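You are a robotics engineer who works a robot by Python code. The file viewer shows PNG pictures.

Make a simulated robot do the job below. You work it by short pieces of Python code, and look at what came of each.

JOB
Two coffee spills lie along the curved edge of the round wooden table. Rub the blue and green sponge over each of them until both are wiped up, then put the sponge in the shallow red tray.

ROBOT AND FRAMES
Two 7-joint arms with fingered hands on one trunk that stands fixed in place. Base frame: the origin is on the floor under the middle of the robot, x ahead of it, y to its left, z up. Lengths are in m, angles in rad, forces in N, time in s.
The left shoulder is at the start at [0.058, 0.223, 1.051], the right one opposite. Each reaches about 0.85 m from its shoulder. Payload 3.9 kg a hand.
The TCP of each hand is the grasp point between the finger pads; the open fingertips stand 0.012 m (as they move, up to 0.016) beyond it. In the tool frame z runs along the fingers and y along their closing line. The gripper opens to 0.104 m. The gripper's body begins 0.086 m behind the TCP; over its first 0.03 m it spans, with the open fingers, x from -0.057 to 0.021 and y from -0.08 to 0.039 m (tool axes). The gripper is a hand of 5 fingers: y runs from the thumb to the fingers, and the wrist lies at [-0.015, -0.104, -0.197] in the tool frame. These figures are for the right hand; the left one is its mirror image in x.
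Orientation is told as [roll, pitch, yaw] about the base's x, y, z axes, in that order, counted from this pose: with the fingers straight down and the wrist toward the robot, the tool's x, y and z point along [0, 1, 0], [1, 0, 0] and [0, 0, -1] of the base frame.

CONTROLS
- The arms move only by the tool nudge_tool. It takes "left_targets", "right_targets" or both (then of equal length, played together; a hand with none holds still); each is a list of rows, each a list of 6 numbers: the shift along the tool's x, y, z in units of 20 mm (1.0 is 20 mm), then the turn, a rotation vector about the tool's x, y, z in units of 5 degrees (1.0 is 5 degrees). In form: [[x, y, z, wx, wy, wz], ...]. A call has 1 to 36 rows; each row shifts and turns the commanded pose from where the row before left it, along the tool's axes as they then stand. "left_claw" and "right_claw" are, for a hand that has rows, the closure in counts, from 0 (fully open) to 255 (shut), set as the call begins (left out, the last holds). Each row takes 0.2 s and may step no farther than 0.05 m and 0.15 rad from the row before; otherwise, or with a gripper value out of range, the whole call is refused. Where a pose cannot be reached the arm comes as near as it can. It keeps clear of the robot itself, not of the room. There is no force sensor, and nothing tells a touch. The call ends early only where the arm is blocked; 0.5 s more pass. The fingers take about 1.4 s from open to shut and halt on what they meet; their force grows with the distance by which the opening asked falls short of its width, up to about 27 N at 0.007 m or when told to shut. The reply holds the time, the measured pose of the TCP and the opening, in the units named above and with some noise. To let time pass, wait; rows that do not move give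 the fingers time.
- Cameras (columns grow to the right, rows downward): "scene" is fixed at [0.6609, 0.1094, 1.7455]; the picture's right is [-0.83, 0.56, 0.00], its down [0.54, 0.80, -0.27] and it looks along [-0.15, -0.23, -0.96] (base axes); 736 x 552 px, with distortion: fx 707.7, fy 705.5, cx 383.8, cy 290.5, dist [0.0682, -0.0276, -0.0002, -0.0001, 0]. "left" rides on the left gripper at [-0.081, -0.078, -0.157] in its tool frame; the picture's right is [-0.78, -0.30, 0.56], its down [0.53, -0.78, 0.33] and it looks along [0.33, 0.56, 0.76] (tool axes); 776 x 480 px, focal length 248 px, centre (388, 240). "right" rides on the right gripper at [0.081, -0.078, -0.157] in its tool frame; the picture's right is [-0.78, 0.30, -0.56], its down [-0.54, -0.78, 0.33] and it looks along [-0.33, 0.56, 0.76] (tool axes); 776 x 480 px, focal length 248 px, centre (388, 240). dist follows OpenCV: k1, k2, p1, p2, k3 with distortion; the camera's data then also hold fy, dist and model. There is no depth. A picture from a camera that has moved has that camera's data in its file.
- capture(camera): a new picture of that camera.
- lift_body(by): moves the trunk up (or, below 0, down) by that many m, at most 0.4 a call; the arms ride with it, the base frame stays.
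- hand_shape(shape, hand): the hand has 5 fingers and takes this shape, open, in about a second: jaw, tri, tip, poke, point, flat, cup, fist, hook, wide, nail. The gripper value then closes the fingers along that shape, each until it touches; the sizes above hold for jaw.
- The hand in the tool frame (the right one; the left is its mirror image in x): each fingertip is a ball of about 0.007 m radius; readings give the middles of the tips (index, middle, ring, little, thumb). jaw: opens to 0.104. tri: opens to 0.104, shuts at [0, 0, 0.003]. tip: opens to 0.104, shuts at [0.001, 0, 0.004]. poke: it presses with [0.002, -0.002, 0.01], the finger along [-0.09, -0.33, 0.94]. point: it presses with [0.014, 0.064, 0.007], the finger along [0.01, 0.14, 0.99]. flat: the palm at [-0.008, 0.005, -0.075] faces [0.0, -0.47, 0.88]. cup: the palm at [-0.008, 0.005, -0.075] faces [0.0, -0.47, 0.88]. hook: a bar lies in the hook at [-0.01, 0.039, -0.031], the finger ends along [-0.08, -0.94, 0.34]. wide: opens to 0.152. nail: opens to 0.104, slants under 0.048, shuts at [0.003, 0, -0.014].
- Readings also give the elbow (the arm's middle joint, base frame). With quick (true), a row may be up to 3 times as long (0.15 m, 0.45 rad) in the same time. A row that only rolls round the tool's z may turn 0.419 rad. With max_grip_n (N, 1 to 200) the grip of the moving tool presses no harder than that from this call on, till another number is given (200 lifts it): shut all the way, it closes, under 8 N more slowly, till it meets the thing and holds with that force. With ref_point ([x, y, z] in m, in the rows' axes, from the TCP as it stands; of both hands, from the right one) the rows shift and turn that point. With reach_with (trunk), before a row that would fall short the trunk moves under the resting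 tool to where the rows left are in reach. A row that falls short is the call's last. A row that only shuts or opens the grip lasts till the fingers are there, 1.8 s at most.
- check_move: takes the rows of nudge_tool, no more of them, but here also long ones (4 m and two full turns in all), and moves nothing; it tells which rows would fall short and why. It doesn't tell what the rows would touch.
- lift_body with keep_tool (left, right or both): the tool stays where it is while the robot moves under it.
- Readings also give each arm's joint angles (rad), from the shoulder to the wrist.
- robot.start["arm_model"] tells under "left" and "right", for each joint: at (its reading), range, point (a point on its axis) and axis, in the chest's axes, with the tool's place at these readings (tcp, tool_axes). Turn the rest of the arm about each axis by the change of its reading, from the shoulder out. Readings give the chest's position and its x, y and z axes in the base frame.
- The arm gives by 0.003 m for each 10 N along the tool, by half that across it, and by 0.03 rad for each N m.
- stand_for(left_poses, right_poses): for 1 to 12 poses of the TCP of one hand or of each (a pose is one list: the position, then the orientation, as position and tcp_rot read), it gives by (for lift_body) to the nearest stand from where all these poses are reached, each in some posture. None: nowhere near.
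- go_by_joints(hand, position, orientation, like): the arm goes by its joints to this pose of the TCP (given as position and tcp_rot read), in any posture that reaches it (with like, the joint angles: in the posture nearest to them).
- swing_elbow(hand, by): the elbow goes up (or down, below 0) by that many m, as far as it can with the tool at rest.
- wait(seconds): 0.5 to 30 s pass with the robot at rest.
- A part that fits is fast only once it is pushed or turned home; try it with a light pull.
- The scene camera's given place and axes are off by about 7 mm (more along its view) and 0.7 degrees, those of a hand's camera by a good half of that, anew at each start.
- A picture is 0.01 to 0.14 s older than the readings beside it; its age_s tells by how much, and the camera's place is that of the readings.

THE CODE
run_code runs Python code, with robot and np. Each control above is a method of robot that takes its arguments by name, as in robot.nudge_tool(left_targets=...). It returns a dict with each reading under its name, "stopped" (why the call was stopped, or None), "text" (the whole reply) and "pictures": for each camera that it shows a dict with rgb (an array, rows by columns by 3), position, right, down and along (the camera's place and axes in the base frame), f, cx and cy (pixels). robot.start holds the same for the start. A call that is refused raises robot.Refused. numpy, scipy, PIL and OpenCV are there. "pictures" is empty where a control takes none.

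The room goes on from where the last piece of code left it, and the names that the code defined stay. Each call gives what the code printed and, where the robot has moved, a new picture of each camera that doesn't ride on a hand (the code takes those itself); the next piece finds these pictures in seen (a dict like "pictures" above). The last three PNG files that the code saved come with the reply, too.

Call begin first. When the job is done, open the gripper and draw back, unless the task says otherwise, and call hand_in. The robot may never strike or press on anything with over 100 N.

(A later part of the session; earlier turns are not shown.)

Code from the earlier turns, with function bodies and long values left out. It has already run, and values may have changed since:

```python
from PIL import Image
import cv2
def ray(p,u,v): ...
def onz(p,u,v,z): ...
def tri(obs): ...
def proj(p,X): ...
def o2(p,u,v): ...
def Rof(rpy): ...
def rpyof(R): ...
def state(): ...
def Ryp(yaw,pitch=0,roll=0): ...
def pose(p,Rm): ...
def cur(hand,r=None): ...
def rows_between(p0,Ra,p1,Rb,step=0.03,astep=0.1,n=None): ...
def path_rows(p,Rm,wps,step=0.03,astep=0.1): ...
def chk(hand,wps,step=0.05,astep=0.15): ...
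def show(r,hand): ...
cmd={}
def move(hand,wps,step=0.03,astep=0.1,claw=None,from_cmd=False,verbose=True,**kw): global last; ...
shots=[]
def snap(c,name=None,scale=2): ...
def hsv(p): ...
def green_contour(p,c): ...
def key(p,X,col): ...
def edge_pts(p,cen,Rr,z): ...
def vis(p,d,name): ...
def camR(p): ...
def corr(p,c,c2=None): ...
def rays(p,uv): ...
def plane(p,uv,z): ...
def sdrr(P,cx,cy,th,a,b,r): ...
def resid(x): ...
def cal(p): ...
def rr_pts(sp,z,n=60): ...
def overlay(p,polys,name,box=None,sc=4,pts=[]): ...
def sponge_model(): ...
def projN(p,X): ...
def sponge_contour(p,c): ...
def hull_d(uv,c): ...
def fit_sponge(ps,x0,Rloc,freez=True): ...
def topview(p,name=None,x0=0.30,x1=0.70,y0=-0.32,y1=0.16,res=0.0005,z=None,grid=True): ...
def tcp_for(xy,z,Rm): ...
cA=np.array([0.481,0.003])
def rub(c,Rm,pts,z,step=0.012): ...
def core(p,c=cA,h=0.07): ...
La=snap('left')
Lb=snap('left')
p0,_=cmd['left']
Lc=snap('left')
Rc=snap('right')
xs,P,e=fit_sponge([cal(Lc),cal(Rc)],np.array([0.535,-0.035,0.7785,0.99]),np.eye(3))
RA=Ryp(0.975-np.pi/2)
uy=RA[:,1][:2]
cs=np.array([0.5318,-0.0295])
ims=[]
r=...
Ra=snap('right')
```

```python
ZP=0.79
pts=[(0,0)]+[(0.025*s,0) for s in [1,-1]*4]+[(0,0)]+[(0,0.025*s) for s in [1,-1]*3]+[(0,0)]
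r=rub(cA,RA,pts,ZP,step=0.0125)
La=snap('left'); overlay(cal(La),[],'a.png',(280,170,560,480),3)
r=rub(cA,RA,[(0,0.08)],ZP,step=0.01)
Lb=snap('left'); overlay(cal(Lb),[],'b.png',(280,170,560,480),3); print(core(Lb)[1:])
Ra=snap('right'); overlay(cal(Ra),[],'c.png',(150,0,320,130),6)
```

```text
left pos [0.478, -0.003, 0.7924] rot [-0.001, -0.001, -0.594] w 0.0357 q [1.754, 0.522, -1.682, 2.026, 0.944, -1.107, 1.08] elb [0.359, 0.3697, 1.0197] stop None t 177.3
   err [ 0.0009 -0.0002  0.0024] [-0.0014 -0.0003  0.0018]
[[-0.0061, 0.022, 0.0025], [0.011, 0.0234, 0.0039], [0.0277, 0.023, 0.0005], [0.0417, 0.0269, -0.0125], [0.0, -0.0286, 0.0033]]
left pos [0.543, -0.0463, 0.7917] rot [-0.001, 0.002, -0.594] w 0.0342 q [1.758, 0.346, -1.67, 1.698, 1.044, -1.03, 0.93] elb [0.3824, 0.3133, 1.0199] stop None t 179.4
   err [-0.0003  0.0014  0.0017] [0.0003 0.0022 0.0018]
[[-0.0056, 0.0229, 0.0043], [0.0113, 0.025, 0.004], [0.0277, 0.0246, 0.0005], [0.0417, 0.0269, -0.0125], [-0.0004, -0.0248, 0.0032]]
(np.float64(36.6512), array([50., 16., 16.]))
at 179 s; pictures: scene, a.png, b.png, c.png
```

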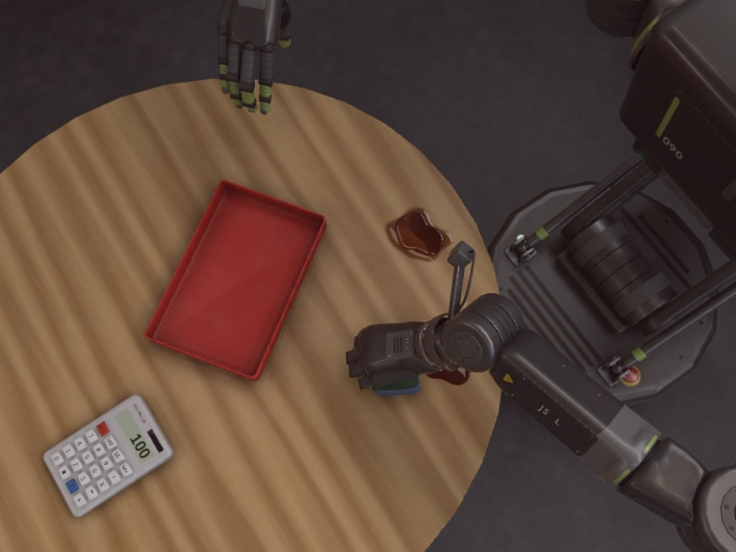

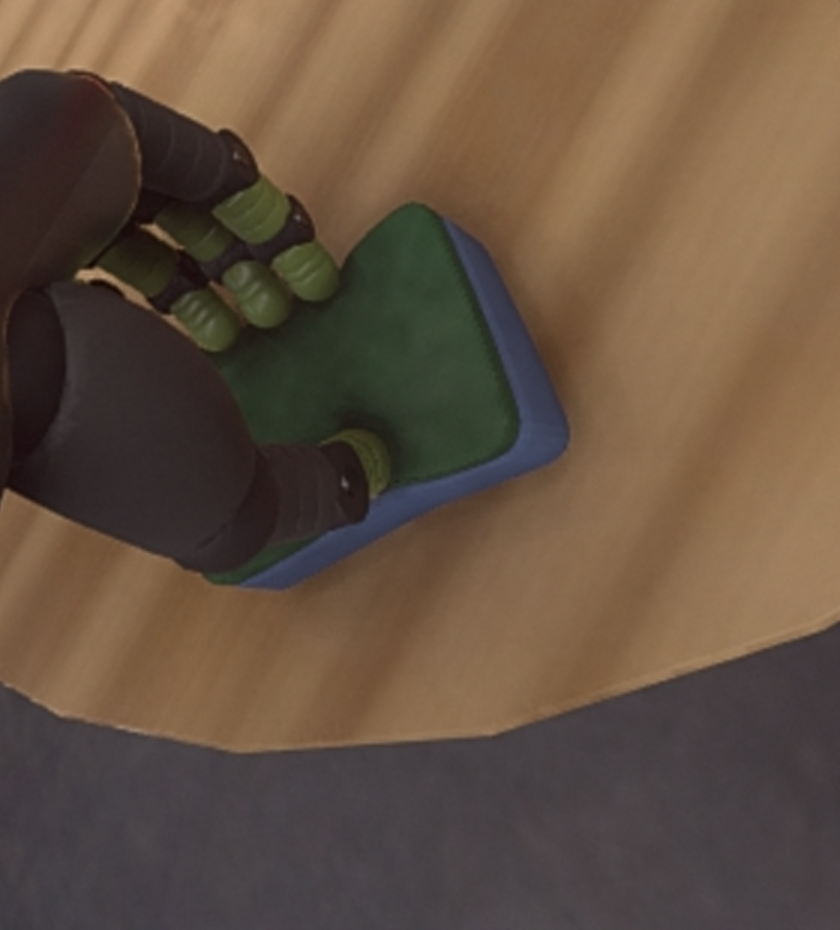

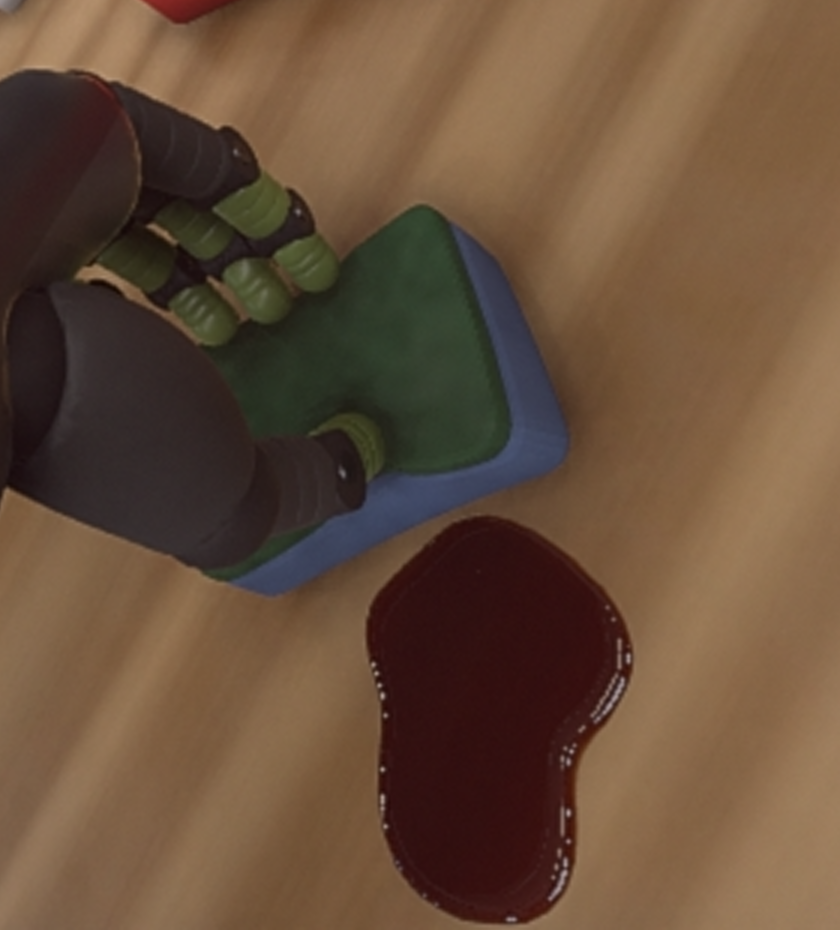

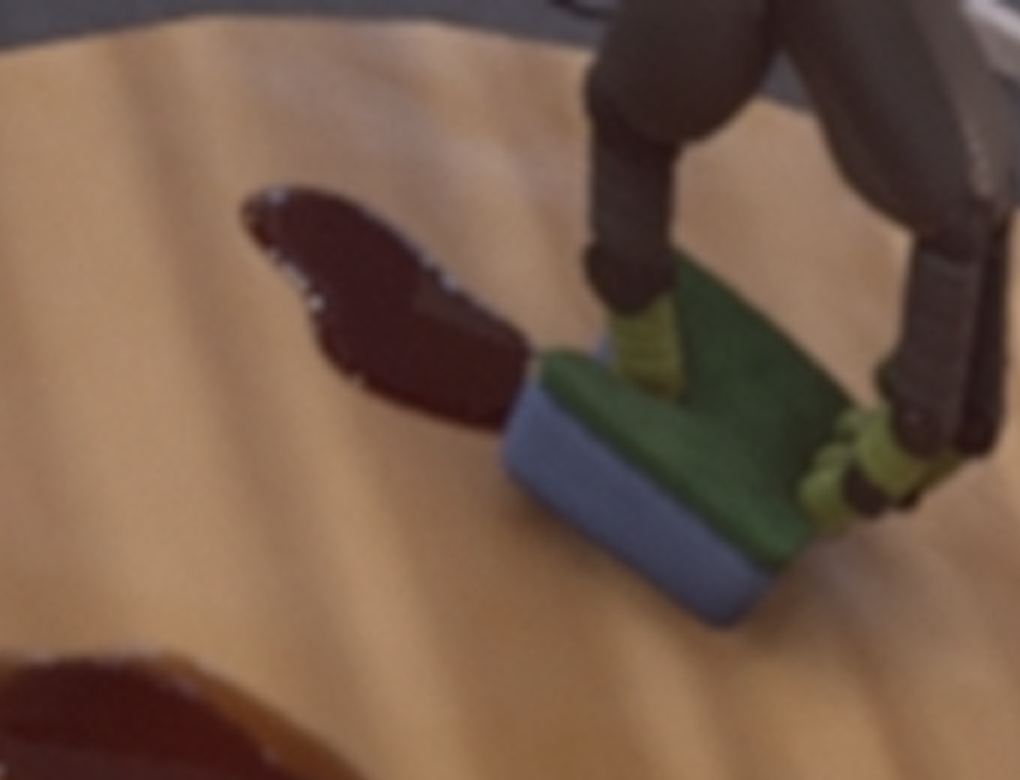

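```python
ims=[]
for i,p in enumerate(shots):
    if p['cam']!='left' or i<30: continue
    im,ar,col=core(p)
    if ar<33: continue
    a=im.astype(float)
    cen=a[150:200,140:220].reshape(-1,3).mean(0); ref=a[270:320,260:330].reshape(-1,3).mean(0)
    print(i,p['position'],round(ar,1),cen,ref,cen/ref)
    g=np.clip(im[60:280,50:310].astype(float)/ref*np.array([420,700,600]),0,255).astype(np.uint8)
    ims.append(cv2.resize(g,None,fx=2,fy=2,interpolation=cv2.INTER_CUBIC))
ims=[ims[0],ims[1],ims[3],ims[4],ims[5],ims[-1]]
Image.fromarray(np.vstack([np.hstack(ims[:3]),np.hstack(ims[3:6])])).save('a.png')
```

```text
31 [ 0.432  -0.0703  0.9367] 37.4 [46.345  14.7035 14.6352] [136.8343 105.1371  75.184 ] [0.3387 0.1399 0.1947]
33 [ 0.4266 -0.0777  0.9369] 36.7 [47.9535 15.867  15.8957] [140.3571 107.7846  76.8363] [0.3417 0.1472 0.2069]
35 [ 0.4254 -0.0783  0.934 ] 36.8 [48.0205 15.953  16.1328] [139.9771 107.5474  76.8111] [0.3431 0.1483 0.21  ]
37 [ 0.4338 -0.0681  0.9327] 36.9 [45.0652 14.0992 13.9697] [134.7249 103.8971  74.736 ] [0.3345 0.1357 0.1869]
39 [ 0.4335 -0.0685  0.9327] 36.9 [46.277  14.6587 14.6468] [137.6169 106.1251  76.4329] [0.3363 0.1381 0.1916]
41 [ 0.4323 -0.0681  0.9314] 37.3 [50.8807 16.9217 16.9752] [149.0234 115.1546  83.2117] [0.3414 0.1469 0.204 ]
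50 [ 0.433  -0.0683  0.9514] 34.4 [47.0532 14.8468 14.8552] [139.612  107.7249  77.4831] [0.337  0.1378 0.1917]
52 [ 0.4254 -0.0651  0.9837] 33.3 [52.0072 17.3545 17.3322] [151.5411 116.6194  83.3794] [0.3432 0.1488 0.2079]
54 [ 0.4117 -0.0535  0.9509] 33.3 [45.2615 15.033  15.347 ] [133.6457 101.7237  70.7626] [0.3387 0.1478 0.2169]
64 [ 0.4342 -0.0701  0.9498] 36.7 [49.566  15.6875 15.3697] [143.7306 111.0323  80.222 ] [0.3449 0.1413 0.1916]
at 179 s; pictures: a.png
```

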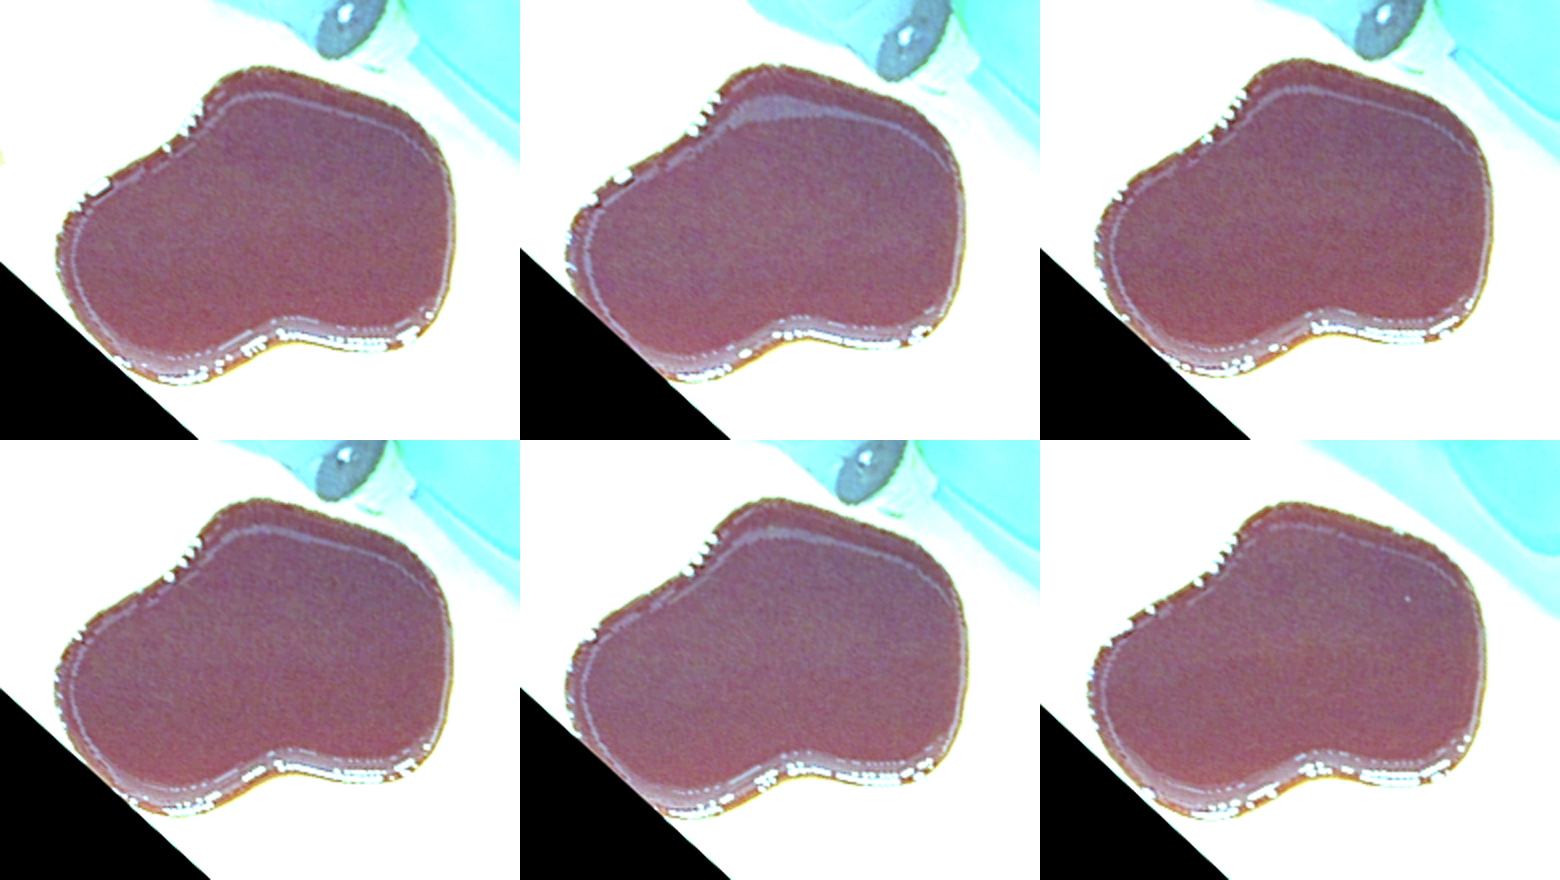

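```python
r=rub(cA,RA,[(0,0.0)],ZP,step=0.01)
r=rub(cA,RA,[(0,0.002)],0.783,step=0.003)
La=snap('left'); overlay(cal(La),[],'a.png',(280,170,560,480),3)
pts=[(0.045*s,0.004) for s in [1,-1]*5]+[(0,0.004)]
r=rub(cA,RA,pts,0.783,step=0.03)
Lc=snap('left'); overlay(cal(Lc),[],'c.png',(280,170,560,480),3)
r=rub(cA,RA,[(0,0.004)],0.79,step=0.004)
r=rub(cA,RA,[(0,0.08)],0.79,step=0.01)
Lb=snap('left'); overlay(cal(Lb),[],'b.png',(280,170,560,480),3); print(core(Lb)[1:])
```

```text
left pos [0.4791, -0.0039, 0.7936] rot [-0.001, -0.013, -0.593] w 0.0328 q [1.745, 0.525, -1.667, 2.032, 0.932, -1.112, 1.077] elb [0.3605, 0.3703, 1.0216] stop None t 181.4
   err [ 0.002  -0.0011  0.0036] [-0.0081 -0.0102  0.0028]
[[-0.0056, 0.0229, 0.0043], [0.0109, 0.0229, 0.0029], [0.0288, 0.0236, -0.0002], [0.0417, 0.0269, -0.0125], [0.0003, -0.0264, 0.0026]]
left pos [0.4827, -0.0042, 0.7899] rot [-0.001, -0.013, -0.593] w 0.0374 q [1.754, 0.518, -1.688, 2.019, 0.927, -1.094, 1.084] elb [0.3593, 0.367, 1.0206] stop None t 182.5
   err [ 0.004  -0.0003  0.0069] [-0.0081 -0.0102  0.0028]
[[-0.0057, 0.0232, 0.0032], [0.0111, 0.0249, 0.0043], [0.0281, 0.0254, -0.0002], [0.0417, 0.0269, -0.0125], [0.0, -0.0254, 0.0018]]
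left pos [0.4801, -0.0083, 0.7872] rot [-0.006, -0.006, -0.599] w 0.0346 q [1.747, 0.511, -1.686, 2.012, 0.934, -1.091, 1.08] elb [0.363, 0.3636, 1.0194] stop None t 189.3
   err [-0.0003 -0.0033  0.0042] [-0.0083 -0.0016 -0.0032]
[[-0.0067, 0.0242, 0.005], [0.0111, 0.0249, 0.0043], [0.0269, 0.0242, -0.0002], [0.0417, 0.0269, -0.0125], [-0.0051, -0.0255, 0.0028]]
left pos [0.4804, -0.0071, 0.7916] rot [-0.007, -0.002, -0.596] w 0.0339 q [1.754, 0.513, -1.679, 2.014, 0.946, -1.098, 1.077] elb [0.3618, 0.3696, 1.0217] stop None t 190.2
   err [ 0.     -0.0021  0.0016] [-0.0069  0.0023 -0.0002]
[[-0.0067, 0.0242, 0.005], [0.0111, 0.0249, 0.0043], [0.0274, 0.0245, -0.0006], [0.0417, 0.0269, -0.0125], [-0.0001, -0.0249, 0.0033]]
left pos [0.5434, -0.0463, 0.7907] rot [-0.003, 0.002, -0.594] w 0.0323 q [1.754, 0.346, -1.669, 1.696, 1.044, -1.03, 0.927] elb [0.3818, 0.3142, 1.0222] stop None t 192.3
   err [0.0001 0.0014 0.0007] [-0.0014  0.0033  0.0018]
[[-0.0067, 0.0242, 0.005], [0.0106, 0.0242, 0.0045], [0.0274, 0.0245, -0.0006], [0.0417, 0.0269, -0.0125], [0.0, -0.0256, 0.0028]]
(np.float64(36.9328), array([51., 17., 16.]))
at 192 s; pictures: scene, a.png, c.png, b.png
```

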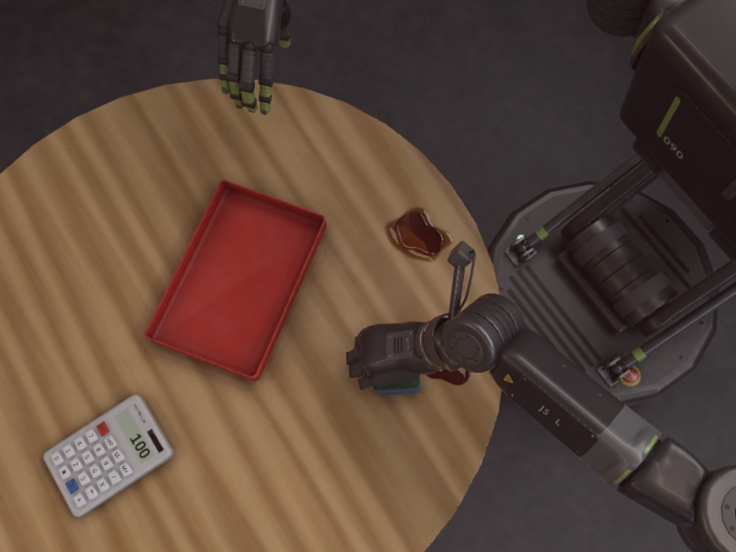

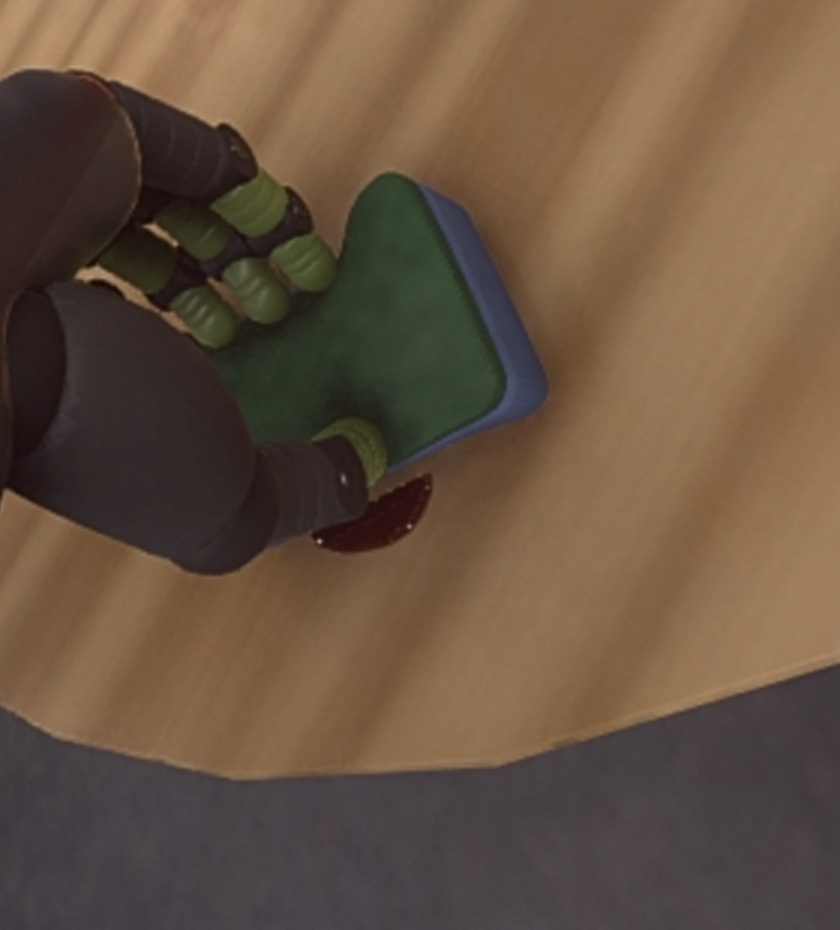

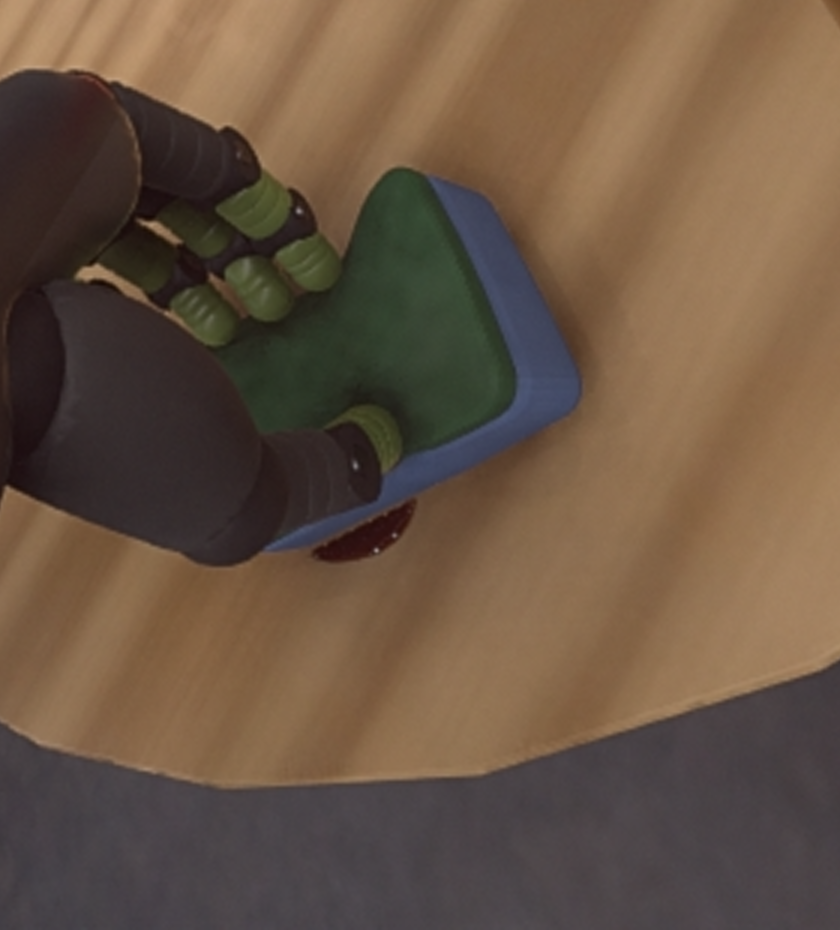

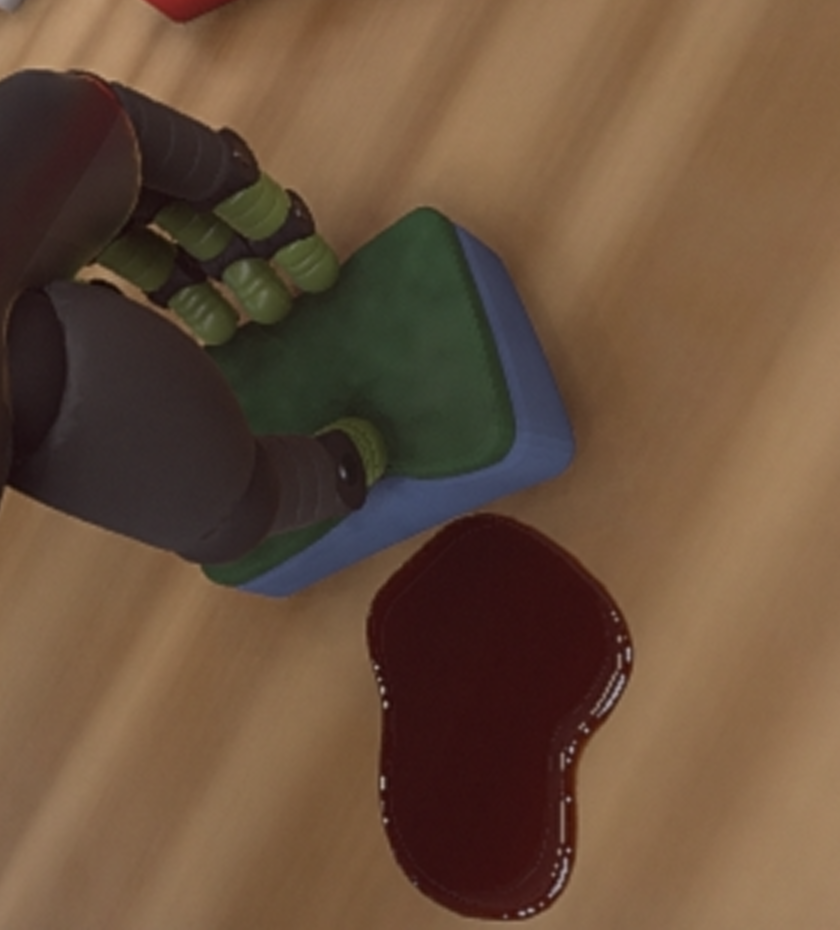

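```python
p0,_=cmd['left']
r=move('left',[([p0[0]-0.006*uy[0],p0[1]-0.006*uy[1],0.797],RA)],step=0.003,from_cmd=True)
r=move('left',[([p0[0]-0.006*uy[0],p0[1]-0.006*uy[1],0.825],RA)],step=0.005,from_cmd=True)
r=robot.nudge_tool(left_targets=[[0]*6]*4,left_claw=20); last=r
Lc=snap('left'); Rc=snap('right'); print(r['left_width'],r['left_fingertips'])
xs,P,e=fit_sponge([cal(Lc),cal(Rc)],np.array([0.54,-0.04,0.7785,0.99]),np.eye(3)); print(xs,e)
overlay(cal(Lc),[P[:20],P[20:]],'b.png',(280,170,560,480),3); print(core(Lc)[1:])
```

```text
left pos [0.5394, -0.0445, 0.7966] rot [-0.001, -0.001, -0.594] w 0.0323 q [1.761, 0.36, -1.662, 1.728, 1.04, -1.042, 0.939] elb [0.38, 0.3195, 1.0233] stop None t 193.9
   err [ 0.0011 -0.0002 -0.0004] [-0.0014 -0.0003  0.0018]
left pos [0.5386, -0.0435, 0.8246] rot [-0.003, -0.001, -0.594] w 0.0361 q [1.801, 0.363, -1.627, 1.735, 1.096, -1.08, 0.915] elb [0.3811, 0.3201, 1.0383] stop None t 195.6
   err [ 0.0003  0.0008 -0.0004] [-0.003   0.0009  0.0018]
0.0959 [[-0.0056, 0.0551, 0.0033], [0.0111, 0.0552, 0.0039], [0.0284, 0.0556, -0.0002], [0.0419, 0.053, -0.0169], [-0.0001, -0.0566, 0.0029]]
[ 0.5394 -0.0358  0.7765  0.9447] 1.0753595677292083
(np.float64(36.147200000000005), array([50., 16., 15.]))
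at 197 s; pictures: scene, b.png
```

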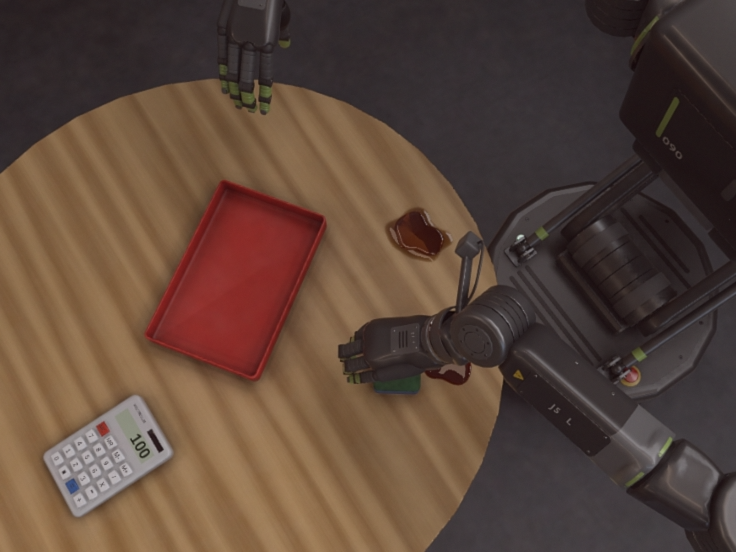

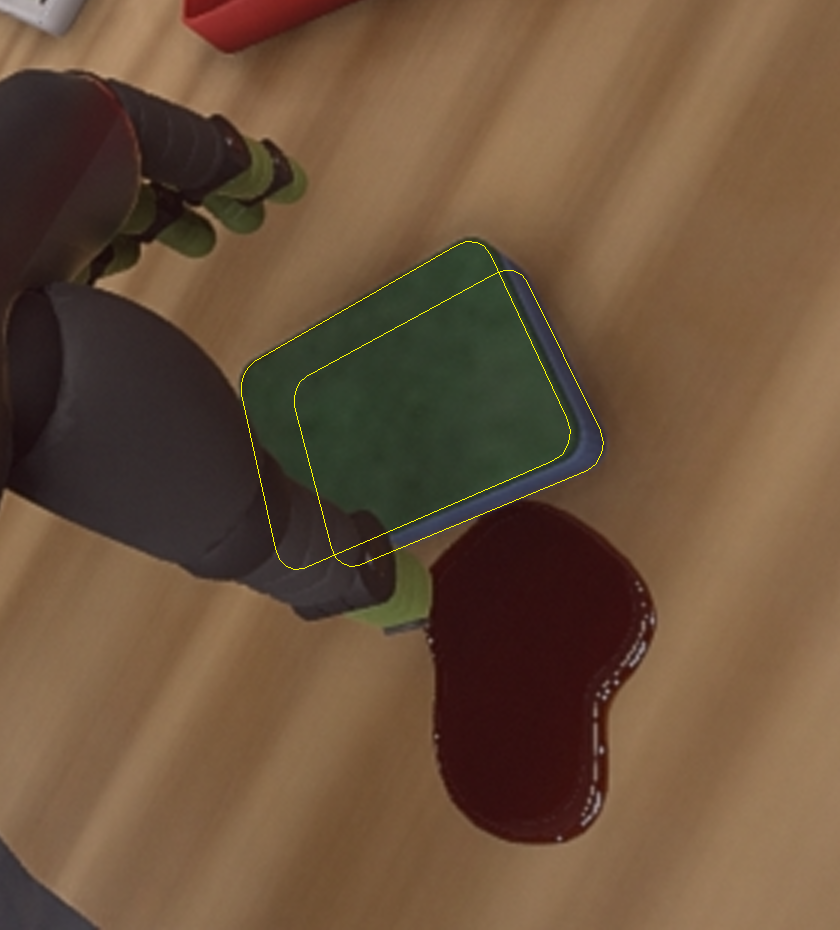

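```python
OFF=np.array([0.006,0.0,0])
RA=Ryp(0.955-np.pi/2); uy=RA[:,1][:2]; ux=RA[:,0][:2]
cs=np.array([0.5385,-0.0352])
r=move('left',[(tcp_for(cs,0.80,RA),RA)],step=0.008)
r=move('left',[(tcp_for(cs,0.782,RA),RA)],step=0.005)
for cl in [90,122]:
    r=robot.nudge_tool(left_targets=[[0]*6]*3,left_claw=cl,max_grip_n=6); last=r; print(cl,r['left_width'],r['left_position'],r['left_fingertips'])
r=robot.wait(seconds=2); last=r; print(r['left_width'],r['left_position'],r['left_fingertips'])
r=move('left',[(tcp_for(cs,0.81,RA),RA)],step=0.006,from_cmd=True)
La=snap('left'); overlay(cal(La),[],'a.png',(280,170,560,480),3)
Ra=snap('right'); overlay(cal(Ra),[],'c.png',(150,0,320,130),6)
```

```text
left pos [0.534, -0.0404, 0.8006] rot [-0.003, 0.004, -0.611] w 0.0959 q [1.772, 0.375, -1.665, 1.747, 1.056, -1.038, 0.923] elb [0.379, 0.3255, 1.0261] stop None t 198.6
   err [-0.001  -0.0003  0.0006] [-0.0002  0.005   0.0048]
left pos [0.5377, -0.0401, 0.7818] rot [0.006, -0.003, -0.621] w 0.0959 q [1.738, 0.374, -1.681, 1.74, 1.007, -1.014, 0.925] elb [0.3782, 0.3258, 1.0157] stop None t 199.7
   err [ 0.0027 -0.     -0.0002] [ 0.0031 -0.0059 -0.0052]
90 0.0676 [0.5376, -0.0402, 0.7821] [[-0.0059, 0.0413, 0.0042], [0.011, 0.0399, 0.0045], [0.0285, 0.0406, -0.0001], [0.0427, 0.0433, -0.013], [-0.0002, -0.0406, 0.0029]]
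122 0.0524 [0.5375, -0.0402, 0.7821] [[-0.0064, 0.0345, 0.0038], [0.0106, 0.0332, 0.0039], [0.0287, 0.0319, 0.0013], [0.0426, 0.0323, -0.0123], [-0.0003, -0.033, 0.0026]]
0.053 [0.5376, -0.0403, 0.7821] [[-0.0064, 0.0345, 0.0038], [0.0107, 0.032, 0.0041], [0.0277, 0.0289, 0.0011], [0.043, 0.0291, -0.012], [-0.0019, -0.0363, 0.0031]]
left pos [0.5369, -0.0418, 0.8082] rot [0.006, -0.003, -0.621] w 0.053 q [1.778, 0.377, -1.646, 1.749, 1.063, -1.052, 0.904] elb [0.3754, 0.3243, 1.0266] stop None t 205.8
   err [ 0.0019 -0.0017 -0.0018] [ 0.0031 -0.0059 -0.0052]
at 206 s; pictures: scene, a.png, c.png
```

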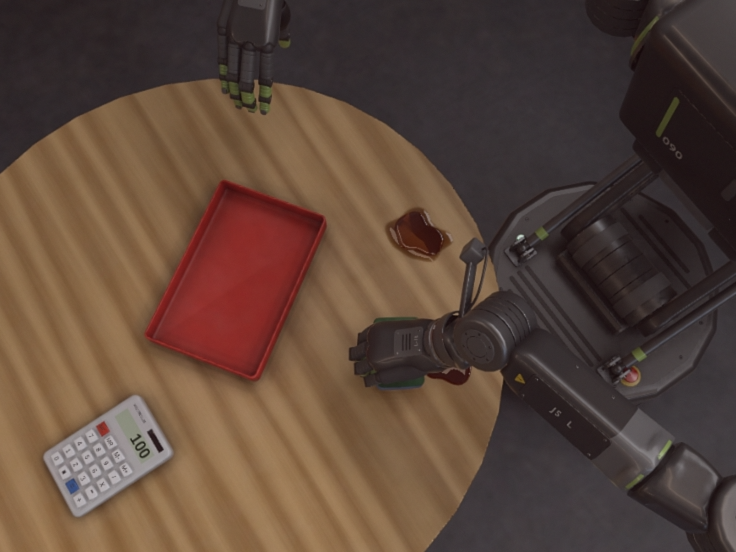

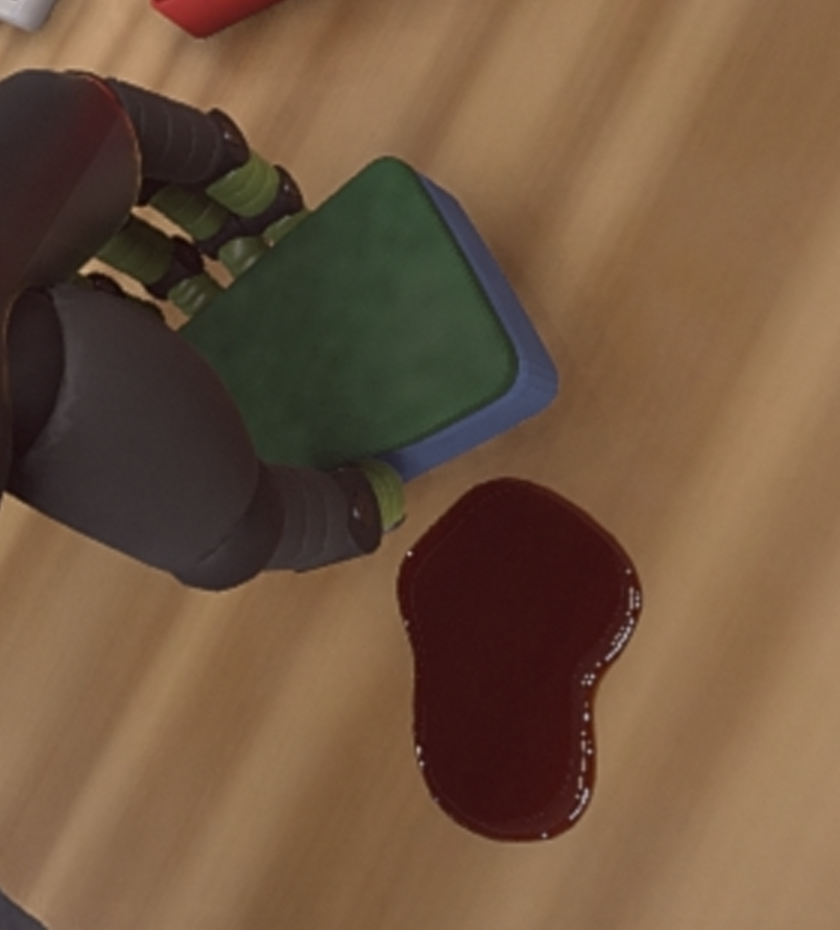

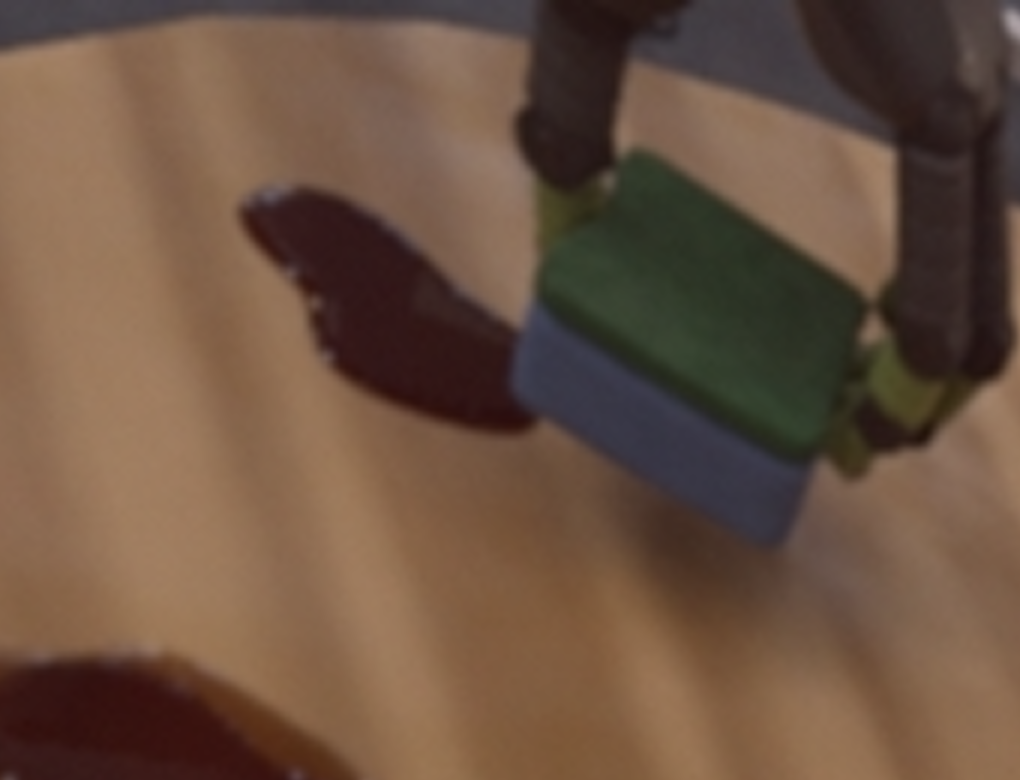

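```python
cC=np.array([0.481,0.005])
r=move('left',[(tcp_for(cC,0.805,RA),RA)],step=0.015,from_cmd=True)
for k in range(4):
    wp=[(tcp_for(cC,0.779,RA),RA)]
    r=move('left',wp,step=0.007,from_cmd=True,verbose=False); print(r['left_position'])
    r=robot.wait(seconds=1.5); last=r
    if k>=2: r=move('left',[(tcp_for(cC+s*0.02*uy,0.779,RA),RA) for s in (1,-1,0)],step=0.007,from_cmd=True,verbose=False)
    r=move('left',[(tcp_for(cC,0.805,RA),RA)],step=0.01,from_cmd=True,verbose=False)
r=move('left',[(tcp_for(cC+0.06*uy,0.815,RA),RA)],step=0.015,from_cmd=True)
La=snap('left'); overlay(cal(La),[],'a.png',(280,170,560,480),3); print(core(La)[1:])
```

```text
left pos [0.4785, -0.0, 0.8044] rot [0.006, -0.005, -0.621] w 0.053 q [1.772, 0.536, -1.665, 2.033, 0.976, -1.107, 1.035] elb [0.3594, 0.3733, 1.0306] stop None t 207.1
   err [ 0.001  -0.0001 -0.0006] [ 0.002  -0.0076 -0.0052]
[0.4801, -0.0004, 0.7798]
[0.4793, -0.0009, 0.7795]
[0.4797, 0.0007, 0.78]
[0.48, 0.0006, 0.7808]
left pos [0.5285, -0.0364, 0.8152] rot [0.006, -0.001, -0.621] w 0.0531 q [1.791, 0.398, -1.642, 1.791, 1.068, -1.068, 0.92] elb [0.3763, 0.3311, 1.0365] stop None t 228.5
   err [ 0.002  -0.0018  0.0002] [ 0.0043 -0.0043 -0.0052]
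(np.float64(36.3568), array([52., 17., 16.]))
at 228 s; pictures: scene, a.png
```

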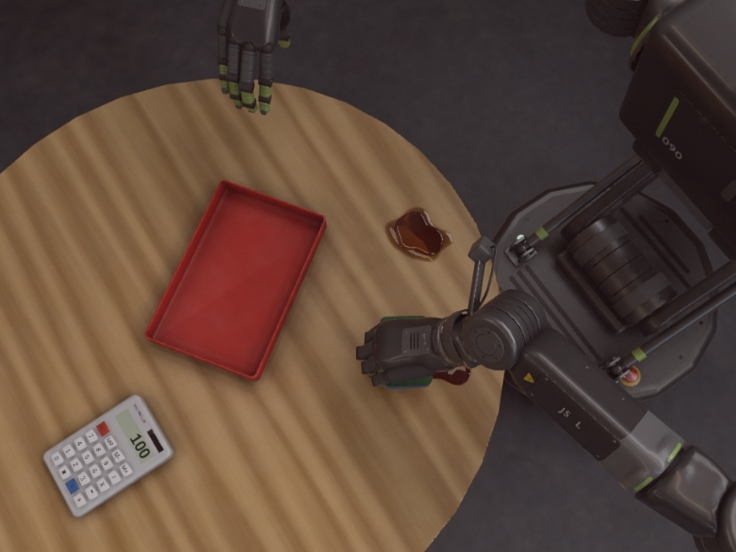

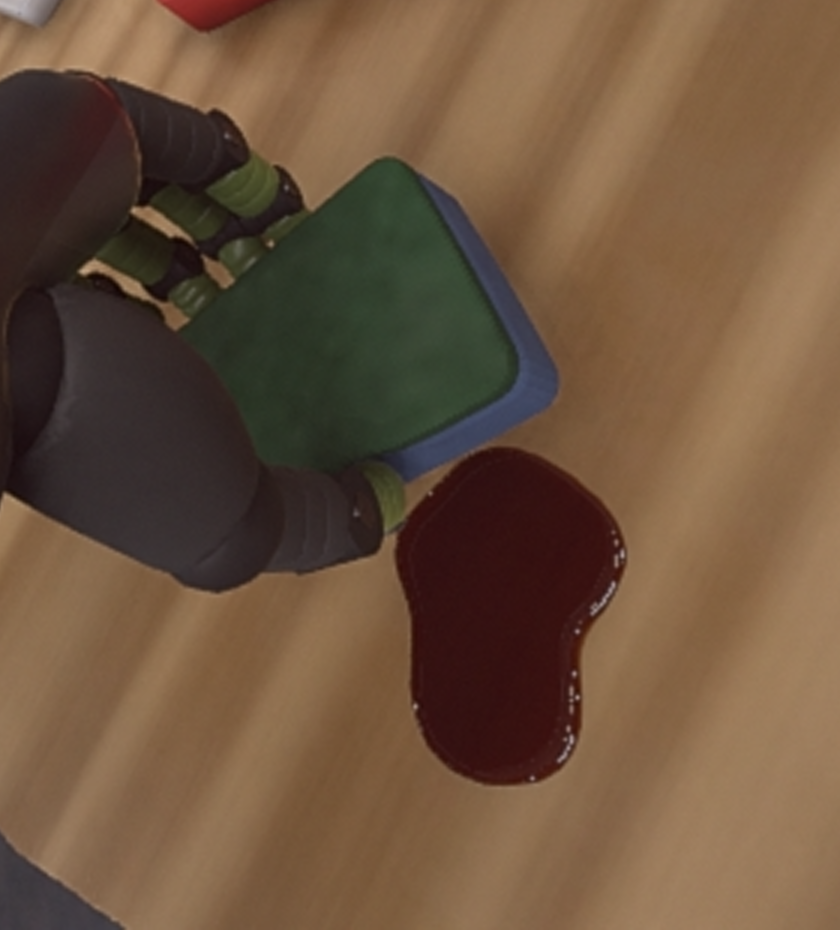

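```python
RB=Ryp(-0.40); vy=RB[:,1][:2]; vx=RB[:,0][:2]
cB=np.array([0.402,-0.176])
wp=[(tcp_for(cB-0.05*vy,0.815,RB),RB)]
print(chk('left',wp+[(tcp_for(cB-0.05*vy,0.777,RB),RB),(tcp_for(cB+0.05*vy,0.777,RB),RB)])['text'])
r=move('left',wp,step=0.025)
r=move('left',[(tcp_for(cB-0.05*vy,0.79,RB),RB)],step=0.01)
r=move('left',[(tcp_for(cB-0.05*vy,0.778,RB),RB)],step=0.004,from_cmd=True)
ims=[]
for b in [-0.05,-0.025,0,0.025,0.05]:
    r=move('left',[(tcp_for(cB+b*vy,0.778,RB),RB)],step=0.008,from_cmd=True,verbose=False); print(r['left_position'],r['left_width'])
    p=snap('right'); ims.append(cv2.resize(p['rgb'][50:220,80:290],None,fx=2.5,fy=2.5,interpolation=cv2.INTER_CUBIC))
La=snap('left'); overlay(cal(La),[],'b.png',(280,170,560,480),3)
r=move('left',[(tcp_for(cB+0.05*vy,0.82,RB),RB)],step=0.01,from_cmd=True)
p=snap('right'); ims.append(cv2.resize(p['rgb'][50:220,80:290],None,fx=2.5,fy=2.5,interpolation=cv2.INTER_CUBIC))
Image.fromarray(np.vstack([np.hstack(ims[:3]),np.hstack(ims[3:6])])).save('a.png')
La=snap('left'); overlay(cal(La),[],'c.png',(280,170,560,480),3); print(core(La,cB)[1:])
```

```text
every row is in reach
left fingertips at the last pose, as now bent (base frame): [[0.475, -0.219, 0.774], [0.48, -0.202, 0.774], [0.483, -0.185, 0.776], [0.489, -0.172, 0.789], [0.411, -0.186, 0.774]]
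left pos [0.3523, -0.1603, 0.8155] rot [0.002, -0.004, -0.397] w 0.0531 q [1.747, -0.099, -1.606, 1.976, 0.89, -1.616, 1.67] elb [0.3892, 0.1706, 1.0195] stop None t 230.7
   err [-0.0013  0.0018  0.0005] [ 0.0003 -0.0045  0.003 ]
left pos [0.3552, -0.1639, 0.7893] rot [-0.004, 0.0, -0.398] w 0.0531 q [1.677, -0.099, -1.641, 1.96, 0.815, -1.604, 1.662] elb [0.3875, 0.1713, 0.9978] stop None t 231.8
   err [ 0.0016 -0.0018 -0.0007] [-0.0037  0.0016  0.002 ]
left pos [0.3554, -0.164, 0.78] rot [-0.004, -0.002, -0.398] w 0.0532 q [1.602, -0.094, -1.628, 1.955, 0.752, -1.632, 1.625] elb [0.3864, 0.1724, 0.9736] stop None t 232.6
   err [ 0.0018 -0.0019  0.002 ] [-0.0045 -0.0003  0.002 ]
[0.3556, -0.1642, 0.7797] 0.0532
[0.3767, -0.1732, 0.778] 0.0532
[0.3984, -0.1825, 0.7777] 0.0532
[0.4232, -0.1921, 0.7789] 0.0532
[0.4441, -0.2031, 0.778] 0.0532
left pos [0.4462, -0.2016, 0.82] rot [-0.006, 0.0, -0.4] w 0.0533 q [1.676, -0.14, -1.518, 1.607, 0.85, -1.482, 1.351] elb [0.3868, 0.1598, 0.9969] stop None t 239.1
   err [ 0.0005 -0.0006  0.    ] [-0.0055  0.0023 -0.    ]
(np.float64(34.5392), array([52., 16., 15.]))
at 239 s; pictures: scene, b.png, a.png, c.png
```

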